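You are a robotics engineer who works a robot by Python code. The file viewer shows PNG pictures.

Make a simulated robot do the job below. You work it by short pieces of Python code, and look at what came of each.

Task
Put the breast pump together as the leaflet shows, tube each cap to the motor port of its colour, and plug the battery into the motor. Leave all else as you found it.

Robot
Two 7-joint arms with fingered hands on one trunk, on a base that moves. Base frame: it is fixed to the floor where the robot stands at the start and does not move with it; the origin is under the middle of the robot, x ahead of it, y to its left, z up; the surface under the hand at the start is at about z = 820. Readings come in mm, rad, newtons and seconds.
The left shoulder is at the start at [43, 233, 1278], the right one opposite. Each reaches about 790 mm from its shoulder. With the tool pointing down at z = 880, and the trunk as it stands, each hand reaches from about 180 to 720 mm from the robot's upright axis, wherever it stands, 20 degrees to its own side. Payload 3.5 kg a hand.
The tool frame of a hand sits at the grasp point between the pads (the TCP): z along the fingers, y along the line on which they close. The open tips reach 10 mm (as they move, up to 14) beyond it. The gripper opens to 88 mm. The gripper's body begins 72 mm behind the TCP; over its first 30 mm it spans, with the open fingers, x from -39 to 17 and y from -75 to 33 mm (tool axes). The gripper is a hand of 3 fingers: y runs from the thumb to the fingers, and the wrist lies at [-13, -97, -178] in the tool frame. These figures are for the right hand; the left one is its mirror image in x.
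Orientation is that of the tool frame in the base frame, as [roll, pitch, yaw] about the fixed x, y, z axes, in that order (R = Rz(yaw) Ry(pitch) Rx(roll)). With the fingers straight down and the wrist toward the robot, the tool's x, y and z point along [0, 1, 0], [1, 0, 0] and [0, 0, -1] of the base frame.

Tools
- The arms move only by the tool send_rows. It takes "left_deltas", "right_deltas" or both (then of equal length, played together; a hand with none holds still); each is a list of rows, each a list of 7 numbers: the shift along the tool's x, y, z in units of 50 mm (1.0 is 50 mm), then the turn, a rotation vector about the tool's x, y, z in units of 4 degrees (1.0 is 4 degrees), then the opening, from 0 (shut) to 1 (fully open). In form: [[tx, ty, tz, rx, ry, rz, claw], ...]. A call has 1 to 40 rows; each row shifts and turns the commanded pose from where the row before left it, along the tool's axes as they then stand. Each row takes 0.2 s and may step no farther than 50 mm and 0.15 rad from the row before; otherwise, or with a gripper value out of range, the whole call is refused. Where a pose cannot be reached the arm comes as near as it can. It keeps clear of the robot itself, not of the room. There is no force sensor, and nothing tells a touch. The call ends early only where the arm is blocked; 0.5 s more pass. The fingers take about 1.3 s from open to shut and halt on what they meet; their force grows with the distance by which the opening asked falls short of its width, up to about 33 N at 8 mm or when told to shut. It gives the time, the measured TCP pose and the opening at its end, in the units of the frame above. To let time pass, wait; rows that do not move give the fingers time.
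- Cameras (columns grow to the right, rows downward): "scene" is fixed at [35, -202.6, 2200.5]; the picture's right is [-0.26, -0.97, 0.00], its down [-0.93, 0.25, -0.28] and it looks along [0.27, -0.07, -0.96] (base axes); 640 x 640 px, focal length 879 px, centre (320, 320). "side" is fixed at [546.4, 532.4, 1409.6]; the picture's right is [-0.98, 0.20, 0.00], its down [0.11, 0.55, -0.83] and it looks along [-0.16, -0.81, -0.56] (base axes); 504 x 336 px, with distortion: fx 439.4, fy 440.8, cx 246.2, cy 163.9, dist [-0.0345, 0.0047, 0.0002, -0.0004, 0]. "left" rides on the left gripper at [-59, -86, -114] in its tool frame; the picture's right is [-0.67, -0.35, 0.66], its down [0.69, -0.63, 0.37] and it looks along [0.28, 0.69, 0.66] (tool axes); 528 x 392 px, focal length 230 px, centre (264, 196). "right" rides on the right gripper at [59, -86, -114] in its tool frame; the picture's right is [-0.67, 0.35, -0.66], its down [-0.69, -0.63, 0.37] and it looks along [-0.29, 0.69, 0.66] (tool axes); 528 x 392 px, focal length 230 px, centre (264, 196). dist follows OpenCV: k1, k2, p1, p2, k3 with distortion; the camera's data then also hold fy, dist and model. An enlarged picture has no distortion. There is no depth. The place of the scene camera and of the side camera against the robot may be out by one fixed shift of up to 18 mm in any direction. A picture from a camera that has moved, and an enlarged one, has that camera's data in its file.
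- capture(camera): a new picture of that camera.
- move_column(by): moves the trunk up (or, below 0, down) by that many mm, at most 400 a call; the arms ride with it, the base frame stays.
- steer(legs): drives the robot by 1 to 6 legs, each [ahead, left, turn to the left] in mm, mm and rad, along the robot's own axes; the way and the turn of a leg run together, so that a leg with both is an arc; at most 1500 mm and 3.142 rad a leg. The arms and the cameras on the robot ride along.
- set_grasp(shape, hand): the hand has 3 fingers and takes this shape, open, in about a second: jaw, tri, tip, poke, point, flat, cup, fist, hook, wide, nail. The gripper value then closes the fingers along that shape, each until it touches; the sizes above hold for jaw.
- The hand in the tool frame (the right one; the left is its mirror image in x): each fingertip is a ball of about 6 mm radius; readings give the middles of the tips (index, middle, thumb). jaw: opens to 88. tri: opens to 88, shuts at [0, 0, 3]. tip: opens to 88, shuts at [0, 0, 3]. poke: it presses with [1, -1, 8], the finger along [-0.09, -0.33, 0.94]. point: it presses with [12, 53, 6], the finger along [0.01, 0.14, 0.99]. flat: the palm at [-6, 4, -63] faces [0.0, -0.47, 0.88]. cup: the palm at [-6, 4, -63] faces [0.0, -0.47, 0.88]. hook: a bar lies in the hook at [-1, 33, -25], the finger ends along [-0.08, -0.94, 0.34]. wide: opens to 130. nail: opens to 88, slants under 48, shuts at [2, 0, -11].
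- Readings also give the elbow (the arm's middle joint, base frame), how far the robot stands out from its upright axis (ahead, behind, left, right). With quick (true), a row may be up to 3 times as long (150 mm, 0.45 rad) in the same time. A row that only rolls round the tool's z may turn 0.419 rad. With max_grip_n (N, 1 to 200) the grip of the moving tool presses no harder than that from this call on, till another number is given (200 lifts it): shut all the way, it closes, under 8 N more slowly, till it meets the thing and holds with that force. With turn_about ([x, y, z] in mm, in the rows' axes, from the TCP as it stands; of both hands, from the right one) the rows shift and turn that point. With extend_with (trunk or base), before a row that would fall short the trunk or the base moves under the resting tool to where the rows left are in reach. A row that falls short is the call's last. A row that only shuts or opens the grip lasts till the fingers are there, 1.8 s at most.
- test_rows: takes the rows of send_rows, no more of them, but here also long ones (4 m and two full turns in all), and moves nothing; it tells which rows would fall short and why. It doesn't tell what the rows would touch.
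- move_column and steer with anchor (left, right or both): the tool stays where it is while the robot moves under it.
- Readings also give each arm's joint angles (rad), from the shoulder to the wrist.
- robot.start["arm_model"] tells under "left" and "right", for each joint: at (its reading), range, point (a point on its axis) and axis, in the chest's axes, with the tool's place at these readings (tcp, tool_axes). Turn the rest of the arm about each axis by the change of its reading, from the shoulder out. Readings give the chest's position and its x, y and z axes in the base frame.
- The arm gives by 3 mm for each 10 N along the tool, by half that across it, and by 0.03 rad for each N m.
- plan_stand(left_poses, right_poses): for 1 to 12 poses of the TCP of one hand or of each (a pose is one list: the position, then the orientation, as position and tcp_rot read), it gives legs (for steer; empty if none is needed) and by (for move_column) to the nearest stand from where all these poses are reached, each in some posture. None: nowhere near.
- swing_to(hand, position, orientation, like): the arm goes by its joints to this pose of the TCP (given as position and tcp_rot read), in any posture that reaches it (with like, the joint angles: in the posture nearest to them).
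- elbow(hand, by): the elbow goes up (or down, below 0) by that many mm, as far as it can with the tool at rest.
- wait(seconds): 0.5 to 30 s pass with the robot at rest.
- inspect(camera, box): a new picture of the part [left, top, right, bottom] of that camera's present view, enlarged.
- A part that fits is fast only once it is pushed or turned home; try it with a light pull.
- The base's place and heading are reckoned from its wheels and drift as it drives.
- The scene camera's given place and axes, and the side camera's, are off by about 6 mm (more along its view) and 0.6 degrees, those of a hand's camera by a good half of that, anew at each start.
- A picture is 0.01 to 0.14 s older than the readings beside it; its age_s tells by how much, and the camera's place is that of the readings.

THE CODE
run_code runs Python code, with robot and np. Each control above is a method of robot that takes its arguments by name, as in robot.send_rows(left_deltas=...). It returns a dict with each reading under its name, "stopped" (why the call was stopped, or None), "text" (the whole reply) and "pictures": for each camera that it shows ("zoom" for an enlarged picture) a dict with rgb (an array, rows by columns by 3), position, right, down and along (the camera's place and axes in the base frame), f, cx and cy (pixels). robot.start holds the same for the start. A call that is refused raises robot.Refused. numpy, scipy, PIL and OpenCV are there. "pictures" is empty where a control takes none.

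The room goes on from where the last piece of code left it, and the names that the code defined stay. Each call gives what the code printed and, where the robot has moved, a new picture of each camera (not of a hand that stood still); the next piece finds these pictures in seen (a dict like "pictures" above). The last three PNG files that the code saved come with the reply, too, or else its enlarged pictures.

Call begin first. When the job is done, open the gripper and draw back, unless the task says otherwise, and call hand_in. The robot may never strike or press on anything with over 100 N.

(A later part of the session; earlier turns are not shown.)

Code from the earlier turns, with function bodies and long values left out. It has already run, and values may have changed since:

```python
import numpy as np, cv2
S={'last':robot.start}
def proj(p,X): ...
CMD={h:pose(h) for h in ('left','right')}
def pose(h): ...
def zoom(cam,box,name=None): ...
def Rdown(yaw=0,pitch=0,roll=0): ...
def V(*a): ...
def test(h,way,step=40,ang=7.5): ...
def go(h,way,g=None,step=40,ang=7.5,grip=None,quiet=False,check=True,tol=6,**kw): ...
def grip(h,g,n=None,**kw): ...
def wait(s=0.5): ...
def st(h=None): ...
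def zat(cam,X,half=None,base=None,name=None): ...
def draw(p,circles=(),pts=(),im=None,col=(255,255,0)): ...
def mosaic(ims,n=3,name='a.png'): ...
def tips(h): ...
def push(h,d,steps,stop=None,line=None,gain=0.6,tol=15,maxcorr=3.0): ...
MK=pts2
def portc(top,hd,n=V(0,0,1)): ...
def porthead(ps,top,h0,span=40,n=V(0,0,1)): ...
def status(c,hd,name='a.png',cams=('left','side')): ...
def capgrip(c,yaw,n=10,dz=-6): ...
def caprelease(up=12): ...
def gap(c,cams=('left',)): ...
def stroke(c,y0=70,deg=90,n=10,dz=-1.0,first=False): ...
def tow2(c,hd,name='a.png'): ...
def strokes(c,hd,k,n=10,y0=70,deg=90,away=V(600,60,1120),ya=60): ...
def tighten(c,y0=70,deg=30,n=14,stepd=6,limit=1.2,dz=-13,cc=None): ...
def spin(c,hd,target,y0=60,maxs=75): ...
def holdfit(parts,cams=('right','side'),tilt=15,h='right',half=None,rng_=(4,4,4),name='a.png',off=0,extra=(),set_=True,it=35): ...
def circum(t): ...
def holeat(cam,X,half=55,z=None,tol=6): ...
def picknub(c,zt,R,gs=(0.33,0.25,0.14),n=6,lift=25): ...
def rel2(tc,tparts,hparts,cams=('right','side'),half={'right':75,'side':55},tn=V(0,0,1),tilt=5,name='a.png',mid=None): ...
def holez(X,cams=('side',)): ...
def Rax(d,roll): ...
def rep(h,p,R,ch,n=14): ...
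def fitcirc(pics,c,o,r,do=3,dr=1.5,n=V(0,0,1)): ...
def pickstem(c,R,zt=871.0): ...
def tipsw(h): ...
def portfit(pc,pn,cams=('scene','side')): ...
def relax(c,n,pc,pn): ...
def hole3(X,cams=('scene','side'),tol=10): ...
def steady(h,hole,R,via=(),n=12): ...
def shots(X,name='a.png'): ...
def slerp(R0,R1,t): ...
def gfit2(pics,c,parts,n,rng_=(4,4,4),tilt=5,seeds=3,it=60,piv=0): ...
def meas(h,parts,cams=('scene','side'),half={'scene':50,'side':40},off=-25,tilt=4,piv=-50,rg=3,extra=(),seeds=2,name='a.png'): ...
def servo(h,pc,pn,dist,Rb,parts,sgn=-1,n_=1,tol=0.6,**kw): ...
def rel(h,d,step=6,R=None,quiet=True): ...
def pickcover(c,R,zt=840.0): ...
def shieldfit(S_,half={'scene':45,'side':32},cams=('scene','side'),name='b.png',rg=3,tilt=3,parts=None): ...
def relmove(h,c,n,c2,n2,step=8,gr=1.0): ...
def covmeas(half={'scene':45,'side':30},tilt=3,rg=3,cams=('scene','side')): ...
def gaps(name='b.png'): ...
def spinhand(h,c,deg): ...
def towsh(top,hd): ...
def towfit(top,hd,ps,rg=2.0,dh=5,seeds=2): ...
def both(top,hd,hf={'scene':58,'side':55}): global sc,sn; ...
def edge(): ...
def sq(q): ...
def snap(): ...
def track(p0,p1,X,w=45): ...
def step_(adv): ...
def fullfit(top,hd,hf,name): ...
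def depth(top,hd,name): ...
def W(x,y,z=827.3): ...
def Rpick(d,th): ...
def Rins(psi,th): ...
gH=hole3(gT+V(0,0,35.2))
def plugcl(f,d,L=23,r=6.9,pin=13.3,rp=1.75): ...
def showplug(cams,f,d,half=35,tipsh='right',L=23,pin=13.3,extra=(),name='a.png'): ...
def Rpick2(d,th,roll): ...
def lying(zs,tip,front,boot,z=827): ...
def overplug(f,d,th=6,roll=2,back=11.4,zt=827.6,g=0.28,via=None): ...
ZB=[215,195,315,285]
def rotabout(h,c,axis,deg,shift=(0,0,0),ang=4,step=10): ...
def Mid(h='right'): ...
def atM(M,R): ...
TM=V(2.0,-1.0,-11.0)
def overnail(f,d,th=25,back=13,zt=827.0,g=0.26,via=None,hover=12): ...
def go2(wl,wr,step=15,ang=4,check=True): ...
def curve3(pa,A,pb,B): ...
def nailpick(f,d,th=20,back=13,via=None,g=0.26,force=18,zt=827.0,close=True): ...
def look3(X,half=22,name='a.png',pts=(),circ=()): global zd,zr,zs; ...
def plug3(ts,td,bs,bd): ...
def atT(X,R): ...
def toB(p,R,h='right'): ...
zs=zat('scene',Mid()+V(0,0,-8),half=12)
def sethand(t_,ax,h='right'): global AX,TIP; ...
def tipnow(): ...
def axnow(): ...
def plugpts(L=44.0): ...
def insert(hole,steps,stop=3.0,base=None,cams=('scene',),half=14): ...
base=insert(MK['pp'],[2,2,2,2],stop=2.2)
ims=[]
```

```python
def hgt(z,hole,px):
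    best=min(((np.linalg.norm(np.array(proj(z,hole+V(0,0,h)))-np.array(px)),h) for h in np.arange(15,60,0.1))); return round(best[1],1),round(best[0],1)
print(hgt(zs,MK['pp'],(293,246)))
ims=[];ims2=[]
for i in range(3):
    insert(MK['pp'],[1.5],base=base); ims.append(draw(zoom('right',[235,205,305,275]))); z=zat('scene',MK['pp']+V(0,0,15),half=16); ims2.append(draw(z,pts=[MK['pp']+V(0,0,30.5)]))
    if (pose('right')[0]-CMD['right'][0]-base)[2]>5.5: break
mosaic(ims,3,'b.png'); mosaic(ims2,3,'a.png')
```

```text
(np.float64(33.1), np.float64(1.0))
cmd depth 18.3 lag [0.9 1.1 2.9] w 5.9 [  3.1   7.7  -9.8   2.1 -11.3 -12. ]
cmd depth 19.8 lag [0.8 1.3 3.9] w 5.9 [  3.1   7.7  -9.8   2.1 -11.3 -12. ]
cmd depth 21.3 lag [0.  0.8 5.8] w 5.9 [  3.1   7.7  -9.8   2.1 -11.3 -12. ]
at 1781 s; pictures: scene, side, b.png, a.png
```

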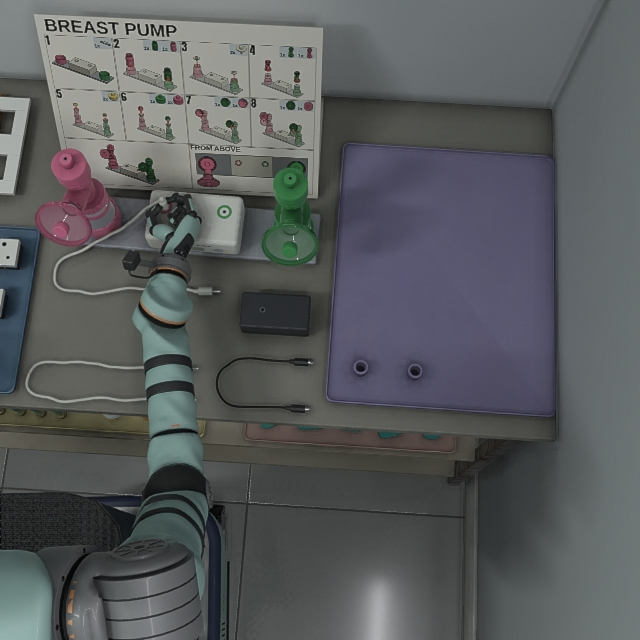

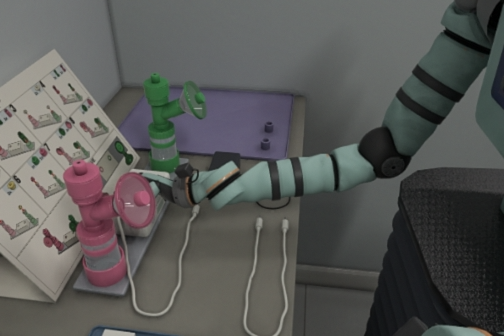

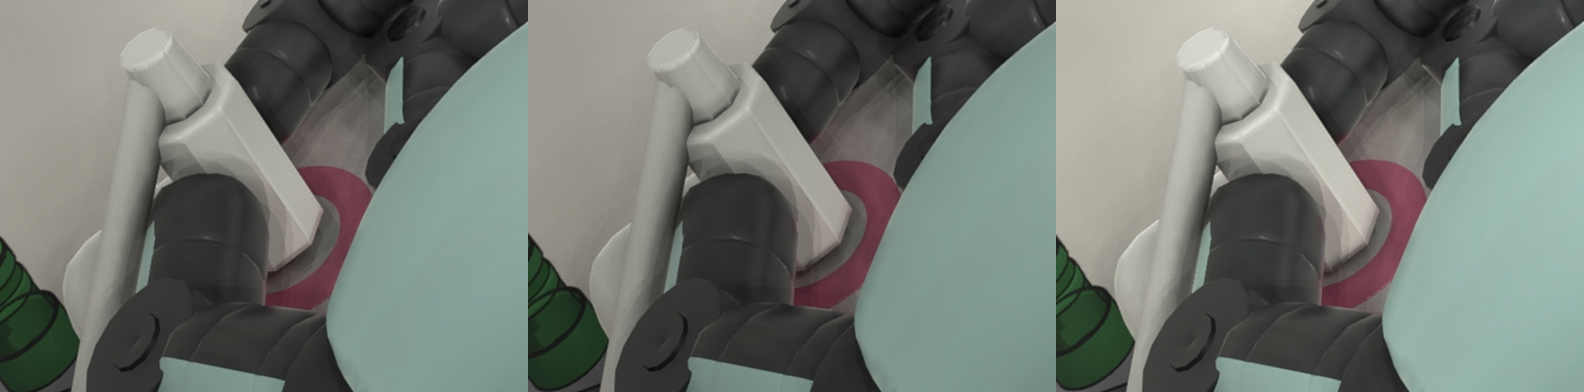

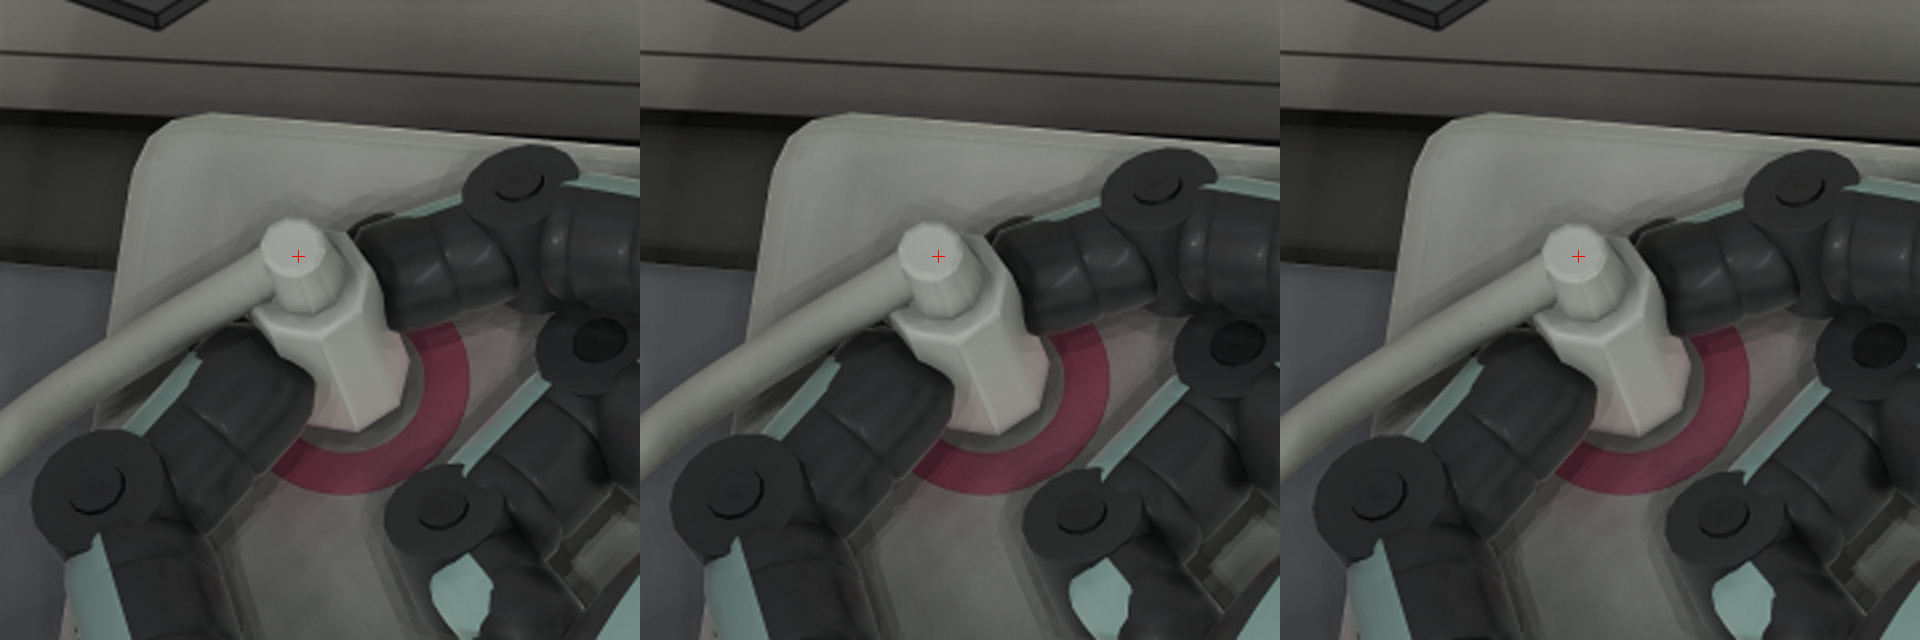

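```python
ims=[];ims2=[]
for s in (-5,-2.5,-1.5,-1.5):
    insert(MK['pp'],[s],base=base); z=zat('scene',MK['pp']+V(0,0,15),half=16); ims2.append(draw(z,pts=[MK['pp']+V(0,0,30.5)])); ims.append(draw(zoom('right',[235,205,305,275])))
mosaic(ims,2,'b.png'); mosaic(ims2,2,'a.png')
```

```text
cmd depth 16.3 lag [0.2 0.8 1.3] w 5.9 [  3.1   7.7  -9.8   2.1 -11.3 -12. ]
cmd depth 13.8 lag [ 0.2 -0.2 -0.5] w 5.3 [  3.1   7.7  -9.8   0.7 -10.4 -12.7]
cmd depth 12.3 lag [ 0.6  1.  -0.5] w 4.9 [  2.    8.1  -9.3   0.9 -11.7 -11.4]
cmd depth 10.8 lag [ 0.9  0.7 -1.6] w 4.7 [  2.    8.1  -9.3   0.6 -11.4 -10.5]
at 1796 s; pictures: scene, right, side, b.png, a.png
```

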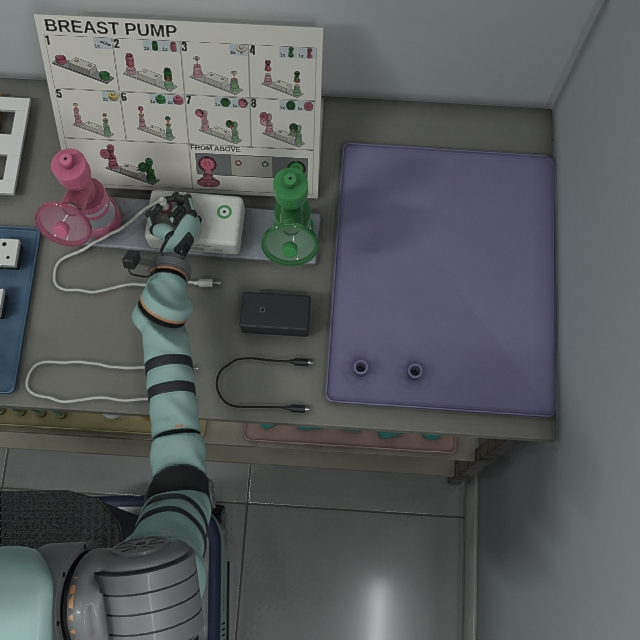

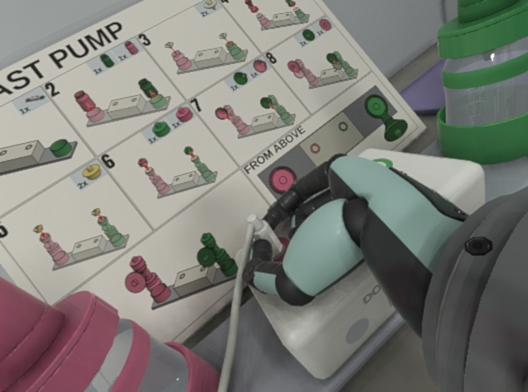

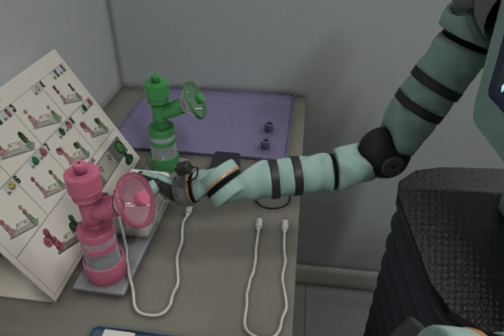

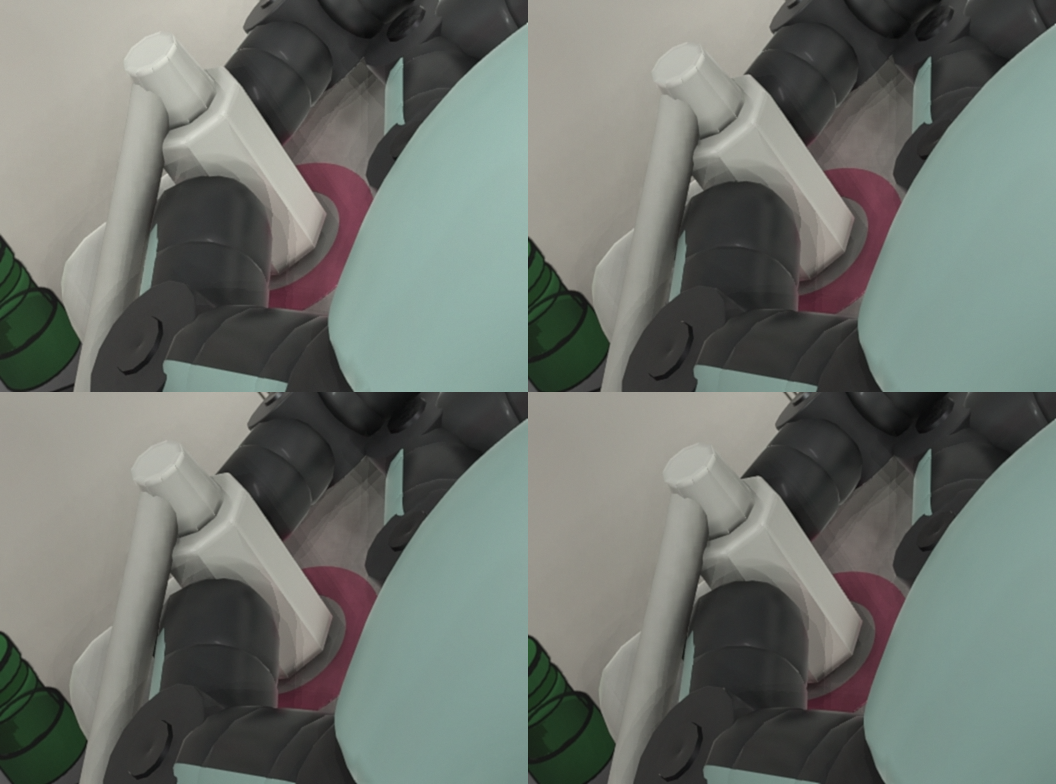

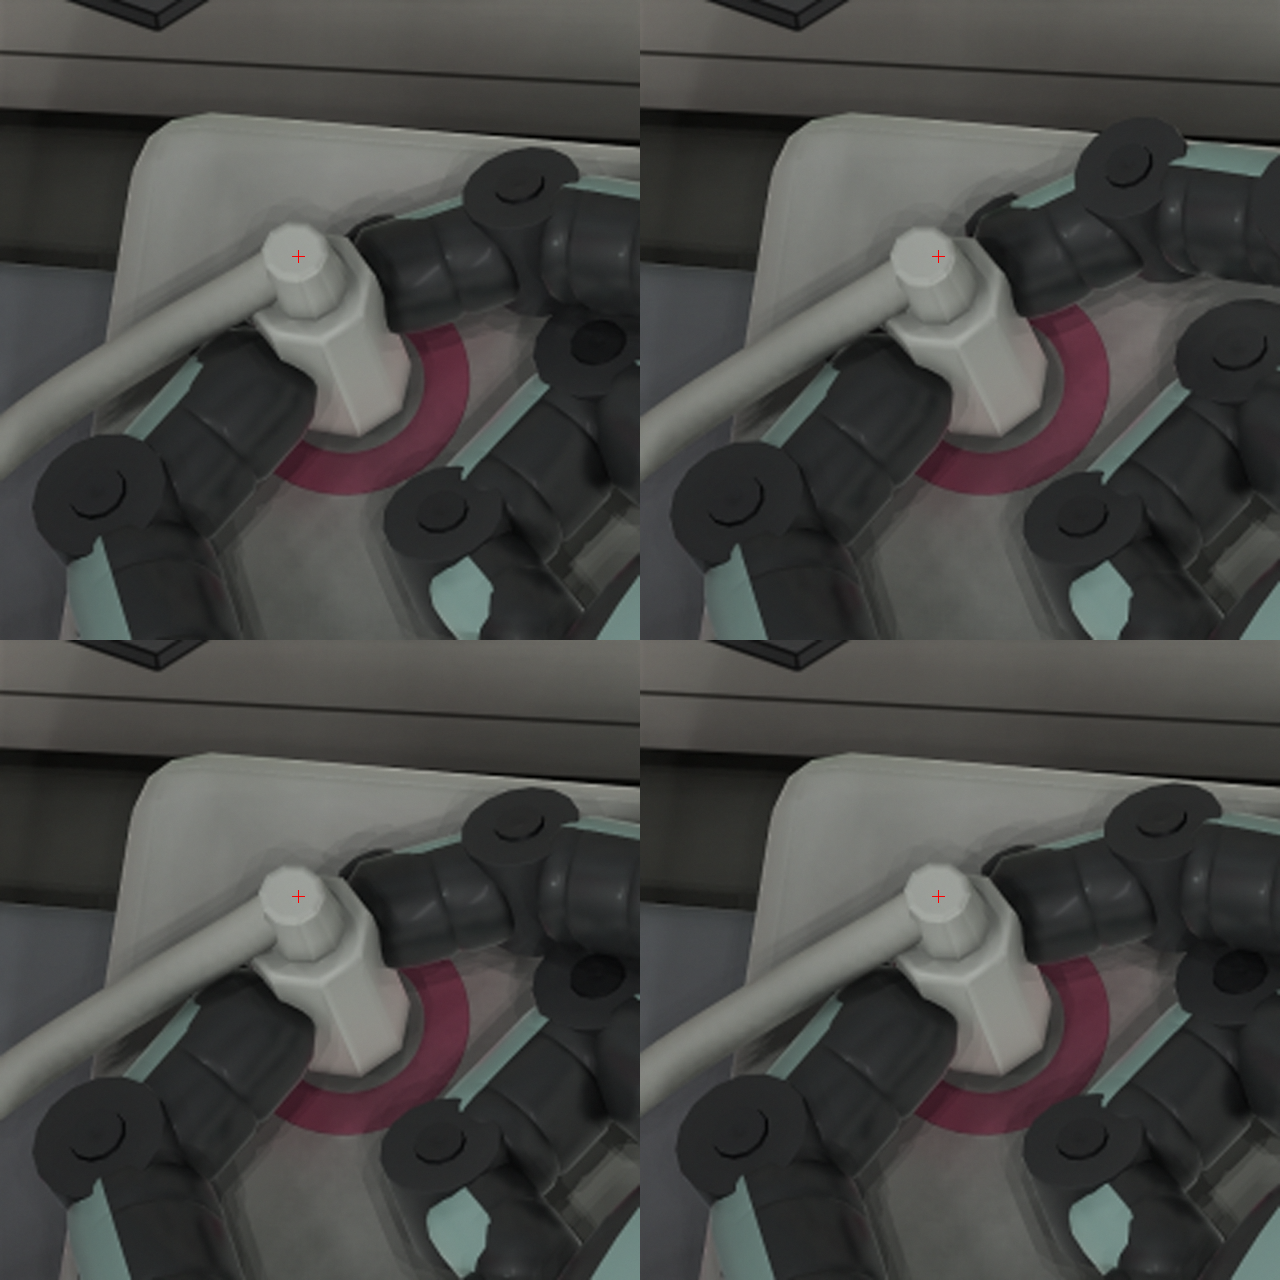

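```python
rel('right',V(0,0,-5)); rel('right',V(0,0,2)); grip('right',0.3,5)
p,R=CMD['right']
go('right',[(p-R[:,2]*30+V(0,0,4),R),(p+V(-90,-60,50),R),(V(480,-90,985),Rdown(0))],step=25,ang=7,quiet=True,tol=12); st('right')
z2=zat('scene',V(548,20,827),half=30); zs=zat('scene',MK['pp']+V(0,0,15),half=16); zr=zat('right',MK['pp']+V(0,0,15),half=25)
mosaic([draw(z2),draw(zs,pts=[MK['pp']+V(0,0,30.5)]),draw(zr)],3,'a.png')
```

```text
right [656.04 104.86 891.7 ] err [-1.54  2.32  2.04] rot [-0.1   0.02 -0.03] w 27.1 elb [182.   8. 981.]
right [480.94 -90.44 986.2 ] x [-0.61  0.71 -0.35] y [ 0.76  0.65 -0.  ] z [ 0.22 -0.27 -0.94] w 26.6 J [ 0.89  1.6  -1.26  2.14  0.9  -0.71  0.71] el [ 189. -297. 1286.]
at 1808 s; pictures: scene, right, side, a.png
```

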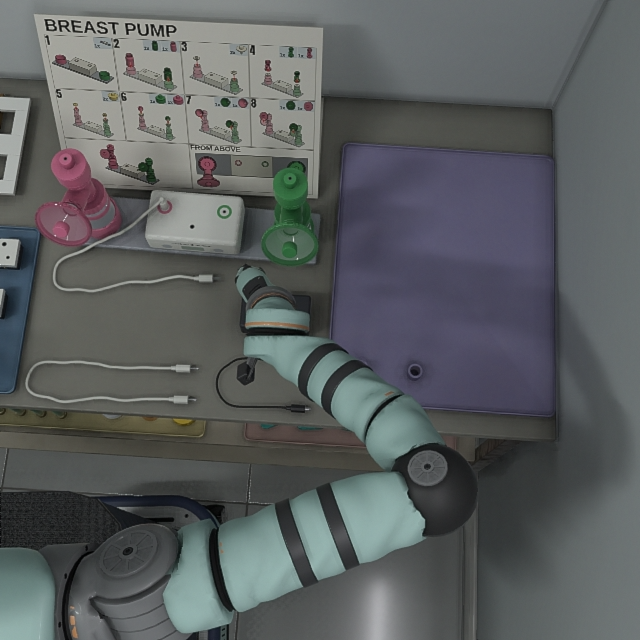

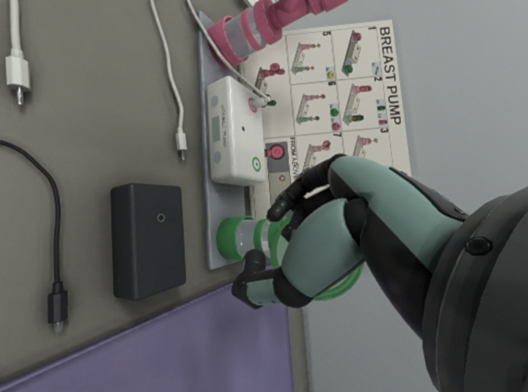

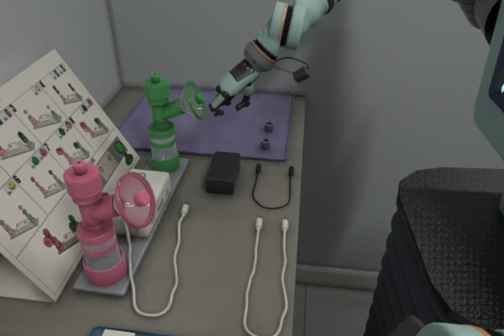

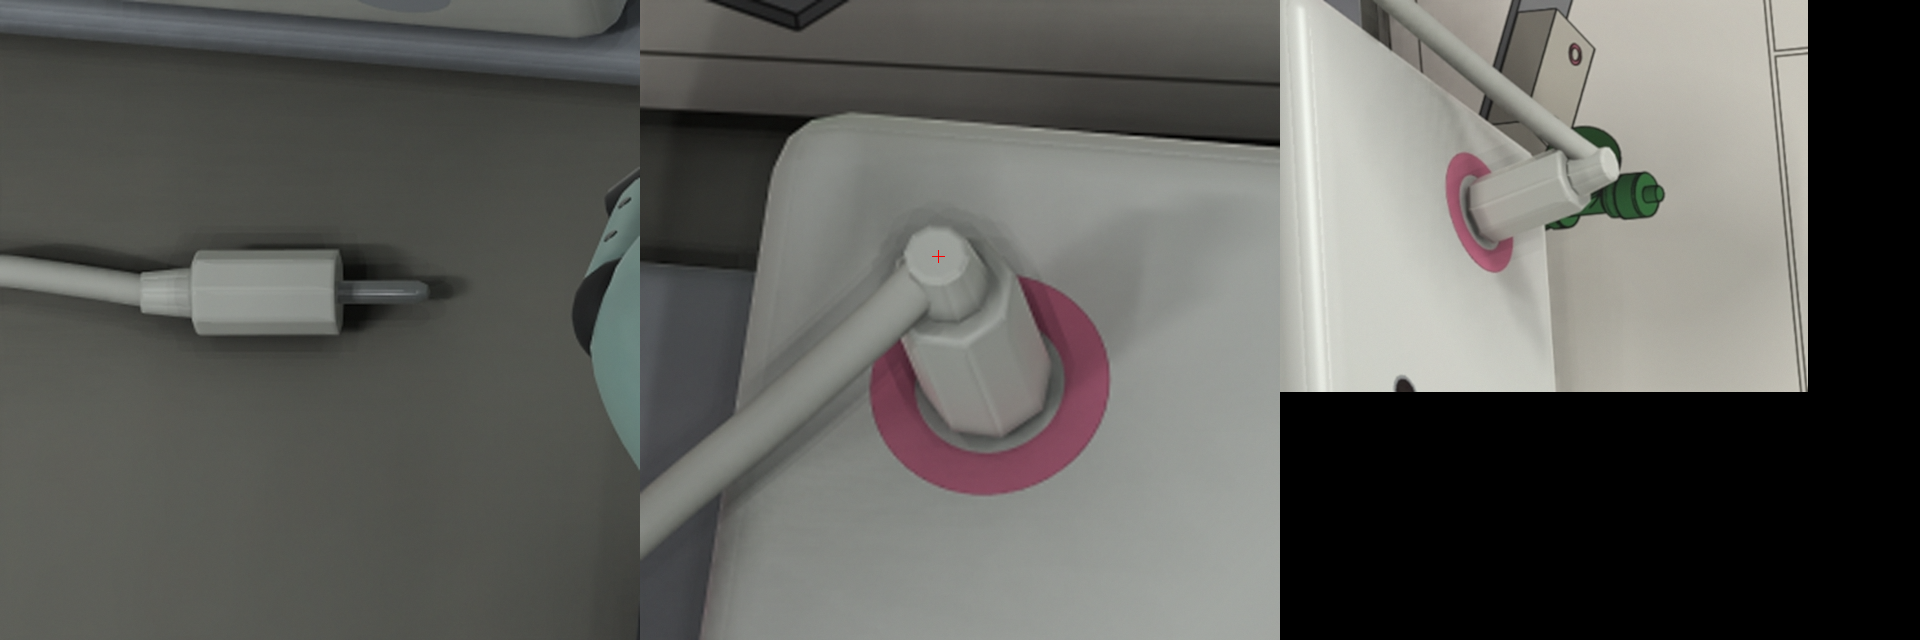

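```python
import types
used={}
for k,v in list(globals().items()):
    if isinstance(v,types.FunctionType):
        stack=[v.__code__]
        while stack:
            c=stack.pop()
            for n in c.co_names:
                if n in globals() and not callable(globals()[n]) and not isinstance(globals()[n],types.ModuleType): used.setdefault(n,set()).add(k)
            stack+= [x for x in c.co_consts if isinstance(x,types.CodeType)]
print({k:sorted(v)[:4] for k,v in used.items()})
R0=np.array([[0,1,0],[1,0,0],[0,0,-1.]]); print(Rdown(0),Rdown(10))
zs=zat('scene',V(590,-110,1020),half=60); zd=zat('side',V(590,-110,1000),half=50)
mosaic([draw(zs,pts=[gH]),draw(zd,pts=[gH])],2,'a.png')
```

```text
{'robot': ['cap', 'column', 'elbow', 'go'], 'stack': ['blobs', 'edges', 'proj'], 'WF': ['Wp', 'baseT', 'chestnow', 'collect2'], 'S': ['baseT', 'chestnow', 'collect2', 'fine'], 'RT': ['T'], 'R0': ['Rdown'], 'CMD': ['Mid', 'axnow', 'caprelease', 'go'], 'G': ['go', 'go2', 'test'], 'AM': ['best', 'fk', 'ik', 'ikc'], 'PTS': ['BA', 'collect'], 'OBS': ['BA', 'assoc', 'collect'], 'CAL': ['BA', 'BA2', 'Wp'], 'x': ['BA', 'BA2', 'fitbox', 'fitcirc'], 'MK': ['BA2', 'collect2', 'relocal'], 'roll': ['edges', 'score'], 'c_': ['edges'], 'Z': ['F'], 'C': ['F'], 'line': ['rect'], 'rng': ['best', 'sols'], 'H': ['held', 'holdpose', 'pickcover', 'pickknob'], 'CON': ['confit', 'gapz'], 'BOT': ['gap', 'gapz', 'tower'], 'LO': ['leaf'], 'ex': ['leaf'], 'ey': ['leaf'], 'OB2': ['collect2'], 'BASEID': ['collect2'], 'TOW': ['both', 'fullfit', 'status', 'tow2'], 'EL': ['portc'], 'SH': ['pickstem'], 'PORT': ['portfit'], 'COV': ['both', 'covmeas', 'depth', 'fullfit'], 'SH3': ['both', 'fullfit', 'shieldfit', 'towfit'], 'sc': ['both', 'covmeas', 'edge', 'gaps'], 'sn': ['both', 'covmeas', 'step_', 'track'], 'lv':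 ['edge', 'track'], 'uv_': ['edge'], 'X0': ['snap'], 'cmdB': ['step_'], 'p0': ['step_'], 'Xt': ['step_'], 'Xc': ['step_'], 'q': ['W'], 's': ['W'], 'tm': ['atM'], 'TM': ['overnail'], 'ZB': ['look3', 'nailpick'], 'zs': ['look3', 'plug3'], 'zd': ['look3', 'plug3'], 'zr': ['look3'], 'TIP': ['atT', 'sethand', 'tipnow'], 'AX': ['axnow', 'sethand']}
[[ 0.  1.  0.]
 [ 1.  0.  0.]
 [ 0.  0. -1.]] [[-0.17  0.98  0.  ]
 [ 0.98  0.17  0.  ]
 [ 0.    0.   -1.  ]]
at 1808 s; pictures: a.png
```

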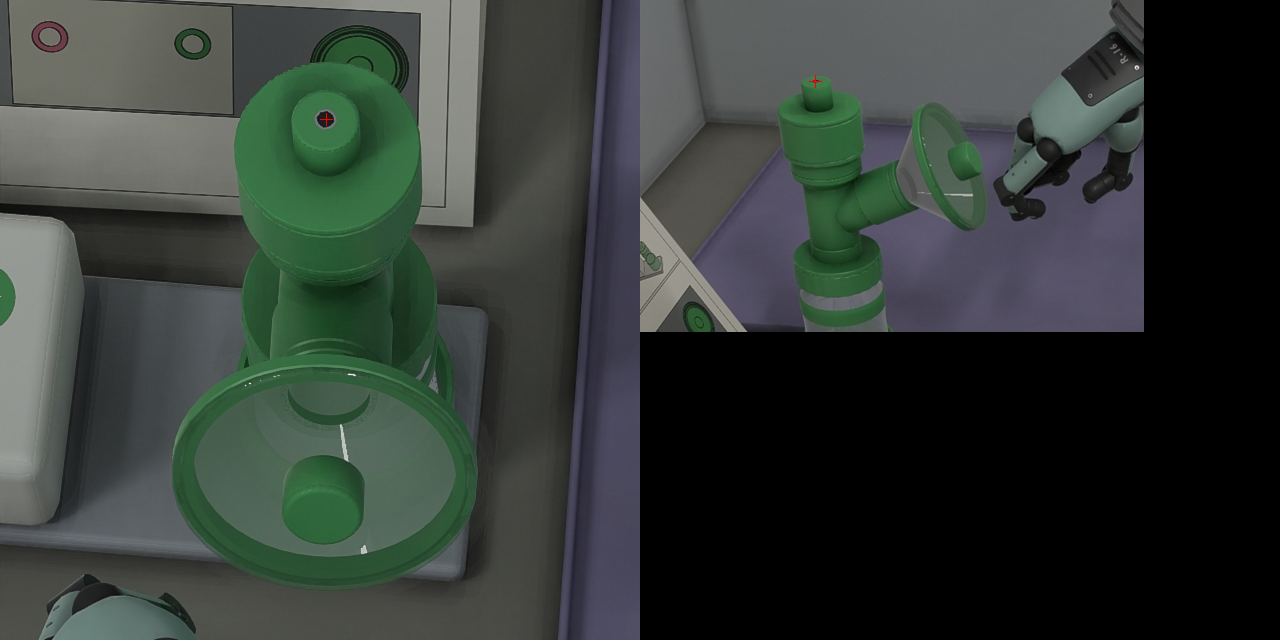

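```python
z2=zat('scene',V(548,20,827),half=30)
g_=z2['rgb'].mean(2); col=g_[200:400,260]; ys=np.where(col>(col.max()+col.min())/2)[0]+200; yc=(ys.min()+ys.max())/2; print(yc)
f,d=lying(z2,(429,yc),(340,yc),(141,yc))
Rp=Rpick(d,20); M=f-d*13+V(-1,0,0); M[2]=827; pg=M-Rp@TM
go('right',[(V(470,-30,960),Rp),(pg+V(-8,0,70),Rp),(pg+V(0,0,22),Rp)],g=0.24,quiet=True,tol=12)
e=pose('right')[0]-CMD['right'][0]; print(e)
go('right',(pg+V(0,0,5),Rp),step=9,quiet=True,tol=12,check=False); print(pose('right')[0]-CMD['right'][0])
showplug(['scene','side','right'],f,d,half=40,L=22.5)
```

```text
292.0
f [553.28  17.98 827.  ] d [ 0.07 -1.   -0.  ] len 44.11172079523435 pin 13.632056964875444
[-4.04 -0.16  2.45]
[-3.08  1.03  2.35]
at 1812 s; pictures: scene, right, side, a.png
```

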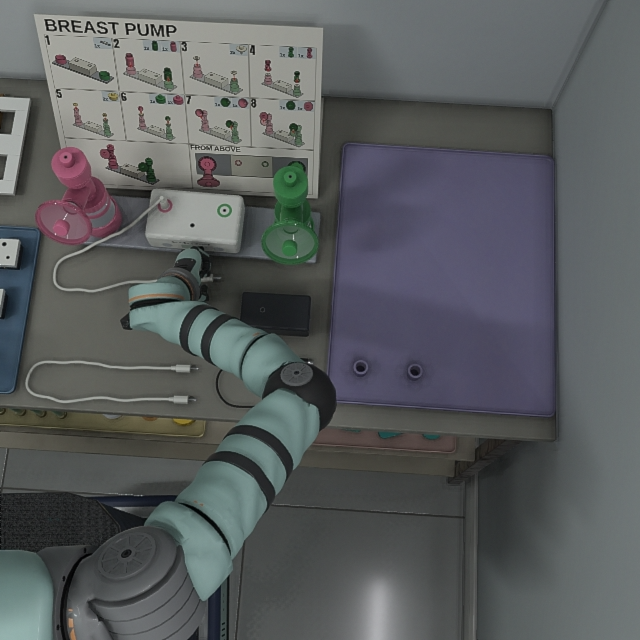

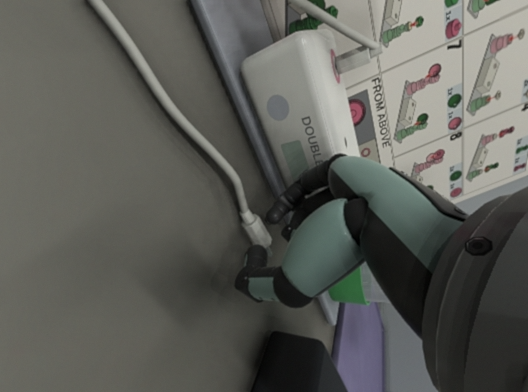

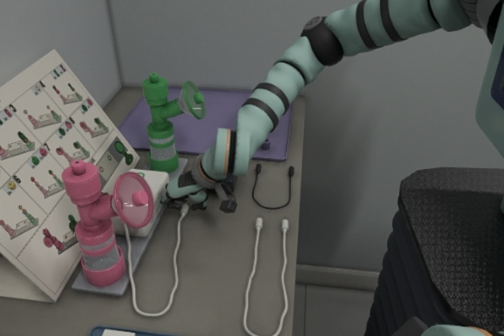

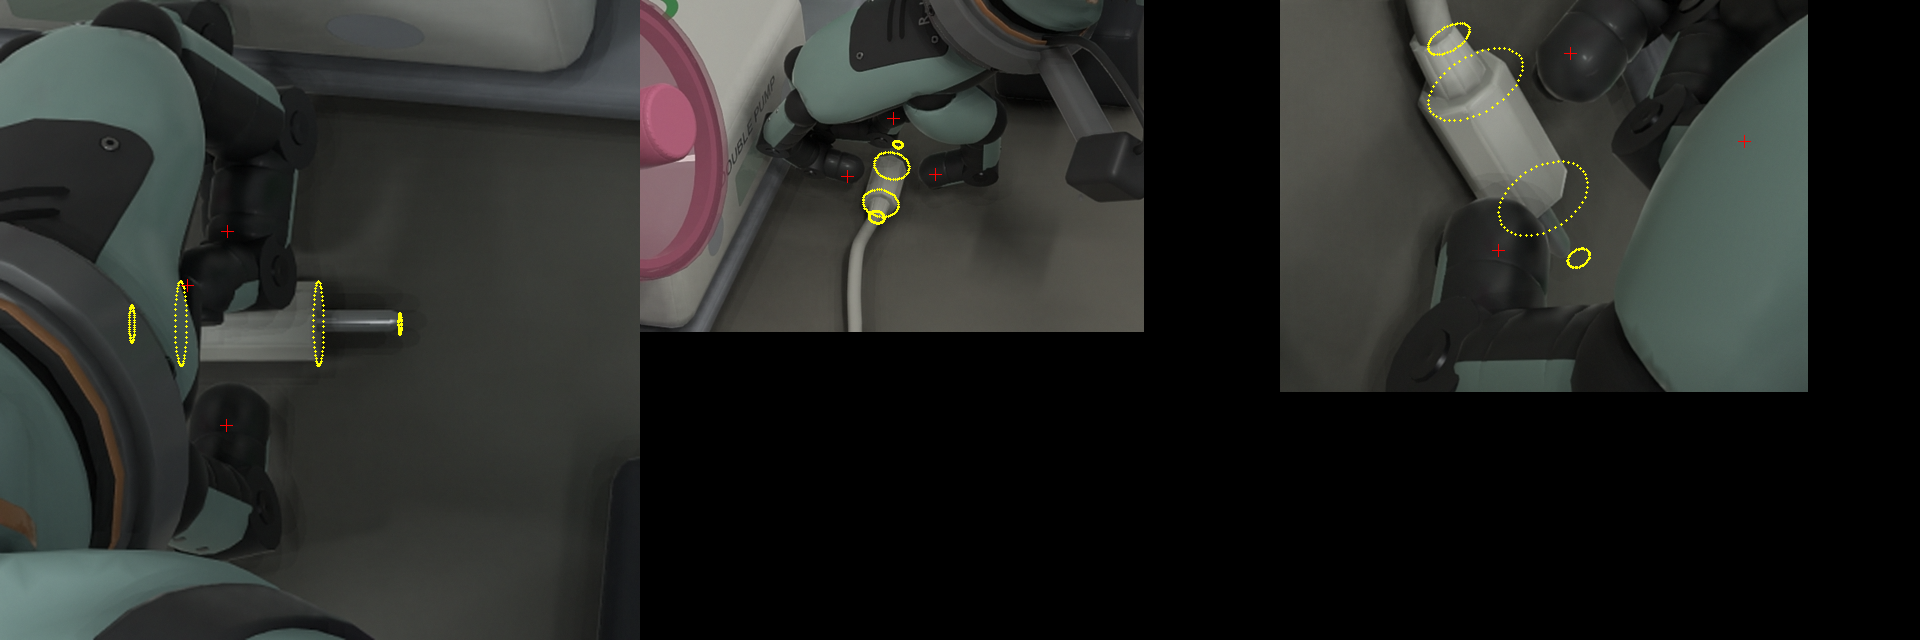

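```python
rel('right',V(-7,-0.5,0)); print(pose('right')[0]-CMD['right'][0])
push('right',V(0,0,-1),[3,1.5,1.2,1.2,1.2,1.0,1.0],stop=3.2)
print('tips',[t.round(1) for t in tipsw('right')])
showplug(['scene','side','right'],f,d,half=40,L=22.5)
```

```text
[0.15 1.67 1.35]
meas [545.96  25.3  819.9 ] lag 0.6 side [0.18 0.41 0.  ] rot [0.12 0.04 0.03] w 22.0 tipz [ -9.8 -39.9 -11.3]
meas [546.03  26.6  819.9 ] lag 2.1 side [0.25 1.71 0.  ] rot [0.12 0.04 0.14] w 22.0 tipz [ -9.8 -39.9 -11.3]
meas [545.69  24.88 817.5 ] lag 0.9 side [-0.1  -0.01  0.  ] rot [0.12 0.04 0.14] w 22.0 tipz [ -9.8 -39.9 -11.3]
meas [545.95  25.93 816.7 ] lag 1.3 side [0.17 1.04 0.  ] rot [ 0.12 -0.02  0.05] w 22.4 tipz [ -9.8 -39.9 -11.3]
meas [546.33  25.75 816.3 ] lag 2.1 side [0.55 0.86 0.  ] rot [ 0.13 -0.13  0.04] w 22.8 tipz [-11.2 -39.9 -11.3]
meas [547.83  26.92 817.2 ] lag 4.0 side [2.04 2.03 0.  ] rot [ 0.07 -0.19 -0.  ] w 22.2 tipz [-10.2 -39.9 -11.8]
tips [array([563.2,  33.3, 826.2]), array([544.1,  34.5, 856.8]), array([530.8,  31.8, 827.5])]
at 1817 s; pictures: scene, right, side, a.png
```

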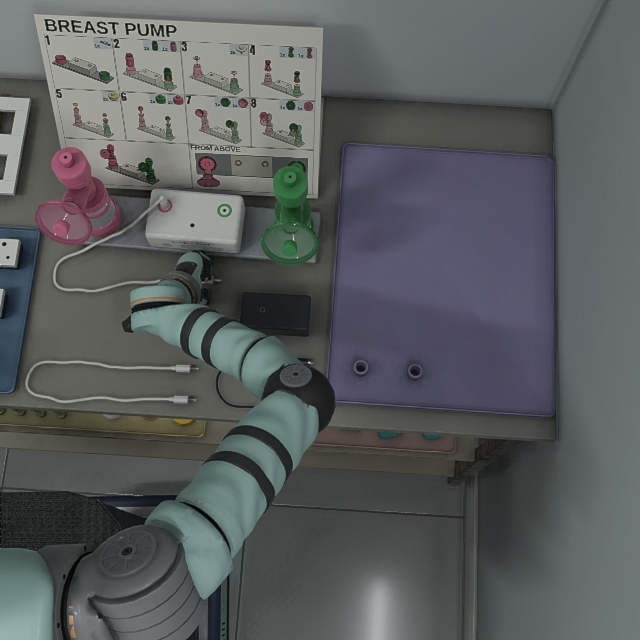

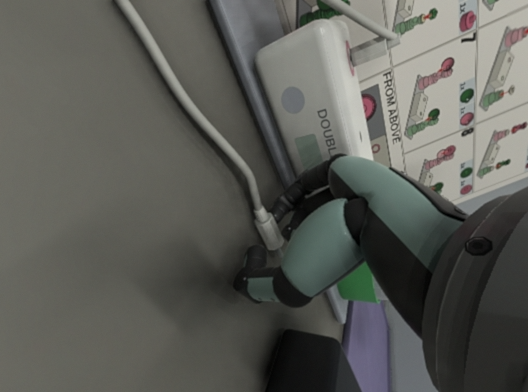

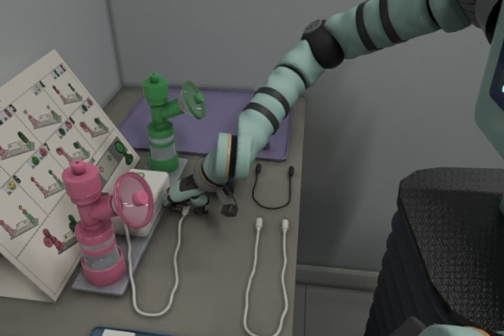

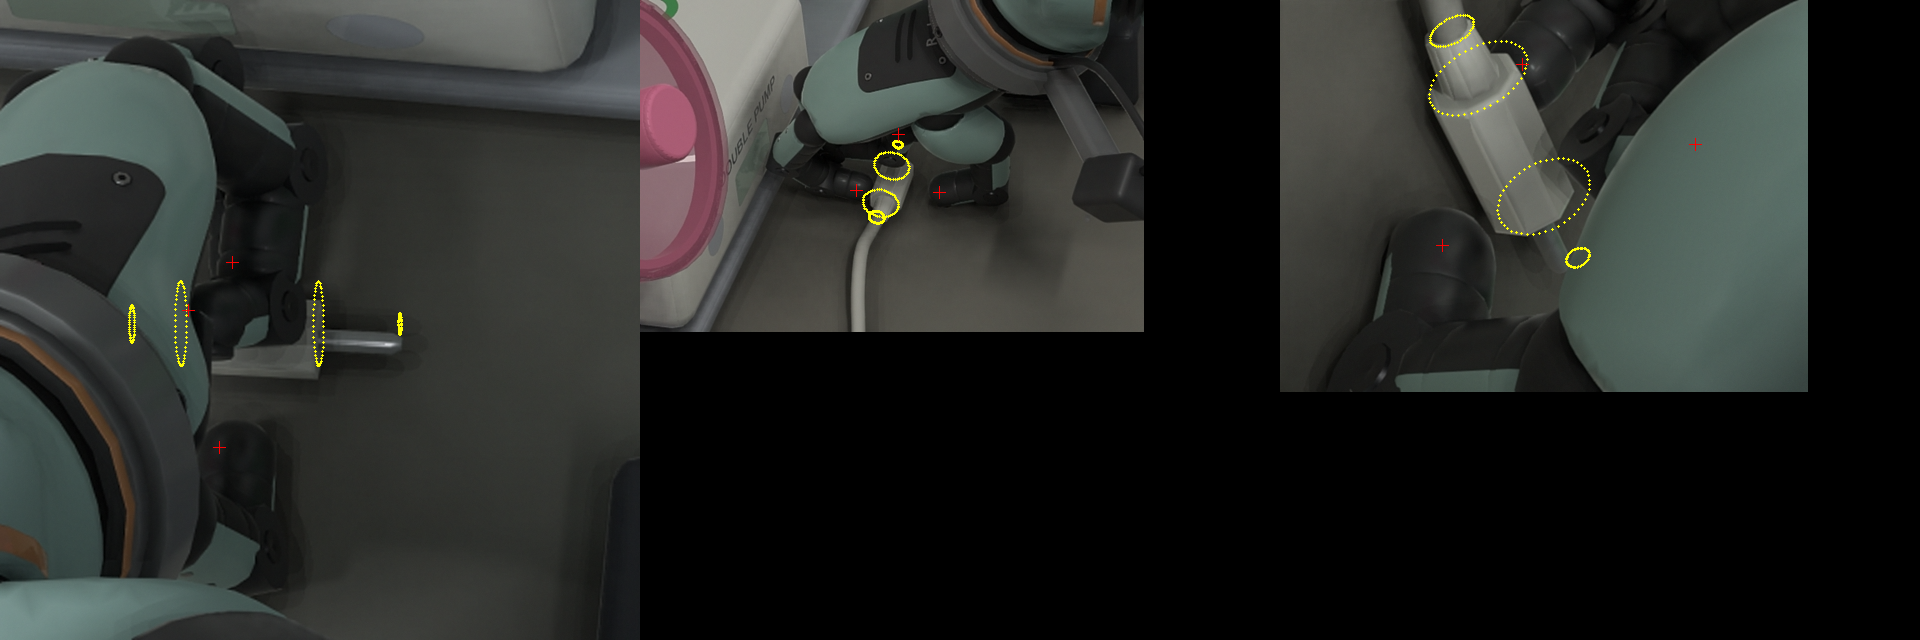

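```python
rel('right',V(-1,0,2.7)); ims=[draw(zoom('right',ZB))]
grip('right',0.0,5); wait(0.5); ims.append(draw(zoom('right',ZB)))
rel('right',V(-4,0,9),step=9); print(S['last']['right_width'],tips('right').ravel())
for n in (12,18):
    grip('right',0.0,n); wait(1.0); print(n,S['last']['right_width'],tips('right').ravel())
    if S['last']['right_width']<3: break
ims.append(draw(zoom('right',ZB))); mosaic(ims,3,'b.png'); st('right')
tm=(tips('right')[0]+tips('right')[2])/2
```

```text
right [543.85  26.46 817.7 ] err [-0.93  1.57  1.75] rot [0.06 0.04 0.09] w 9.9 elb [ 297. -147. 1117.]
9.9 [  2.5   9.  -10.6  -6.6  -2.6 -44.7   2.  -13.  -11.9]
right [541.3   25.87 825.6 ] err [0.52 0.98 0.65] rot [0.05 0.14 0.05] w 7.8 elb [ 301. -152. 1125.]
12 7.8 [  3.6   8.7  -9.8  -7.5  -2.4 -49.4   2.  -13.  -11.9]
right [541.21  25.83 825.6 ] err [0.42 0.94 0.65] rot [0.05 0.14 0.05] w 7.4 elb [ 301. -152. 1125.]
18 7.4 [  3.6   8.7  -9.8  -7.5  -2.4 -49.4   2.1 -12.4 -12.2]
right [541.21  25.83 825.6 ] x [-0.07  0.94 -0.34] y [ 1.    0.07 -0.  ] z [ 0.02 -0.34 -0.94] w 7.4 J [ 0.89  0.77 -1.35  1.55  0.72 -1.42  1.64] el [ 301. -152. 1125.]
at 1826 s; pictures: scene, right, side, b.png
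```

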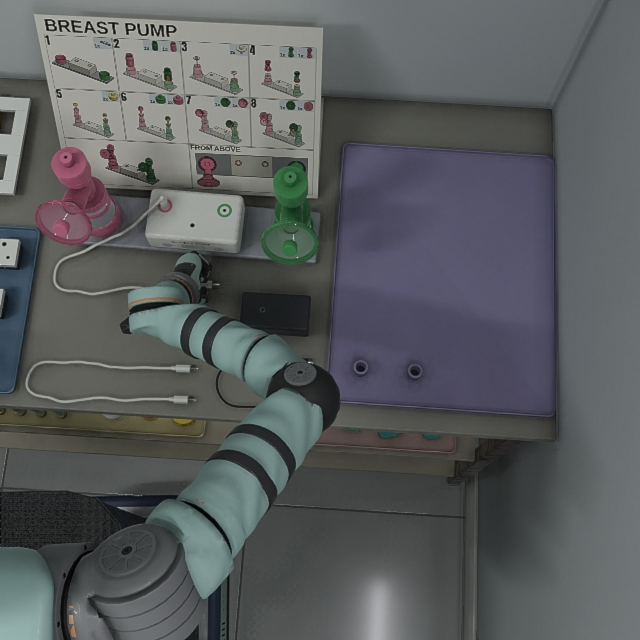

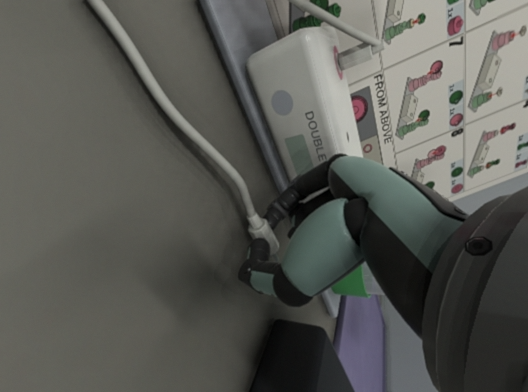

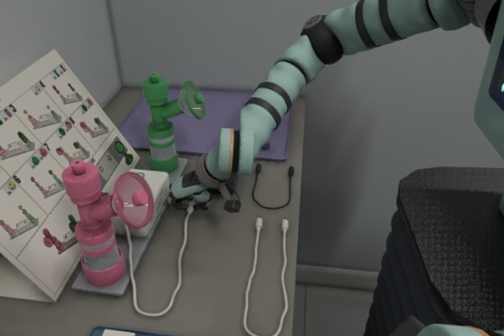

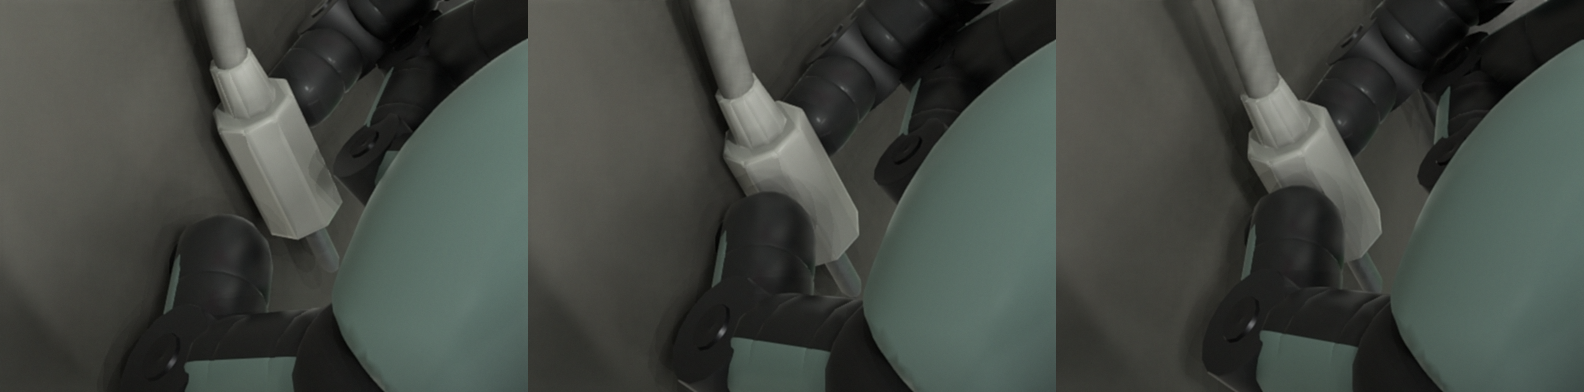

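```python
Ra=Rins(140,108); Rb=Rins(50,20); ims=[]
way=[atM(V(525,45,850),Rins(115,109)),atM(V(530,60,862),Ra)]+[atM(M,slerp(Ra,Rb,s)) for s,M in [(0.25,V(528,62,885)),(0.5,V(525,64,905)),(0.75,V(522,66,925)),(1,V(520,68,945))]]
print(test('right',way))
for w in way:
    go('right',w,step=5,ang=1.0,quiet=True,tol=14); print(S['last']['right_width'],np.round(S['last']['right_joint angles'],2),pose('right')[0]-CMD['right'][0]); ims.append(draw(zoom('right',ZB)))
    if S['last']['right_width']<3: break
mosaic(ims,3,'b.png'); look3(Mid())
```

```text
every row is in reach
7.1 [ 0.91  0.89 -1.42  1.7   0.61 -1.13  1.35] [1.11 1.65 0.47]
7.2 [ 1.04  0.97 -1.57  1.67  0.61 -0.65  0.9 ] [-1.14  0.22  0.28]
7.1 [ 0.76  1.04 -1.24  1.73  0.4  -0.53  1.25] [ 0.57  1.05 -0.18]
7.1 [ 0.41  0.94 -0.83  1.78  0.24 -0.51  1.56] [1.61 1.4  1.23]
7.0 [ 0.14  0.68 -0.49  1.83  0.09 -0.52  1.8 ] [0.85 0.32 1.01]
7.0 [-0.01  0.32 -0.26  1.88 -0.04 -0.56  2.  ] [0.2  1.26 2.24]
at 1861 s; pictures: scene, right, side, b.png, a.png
```

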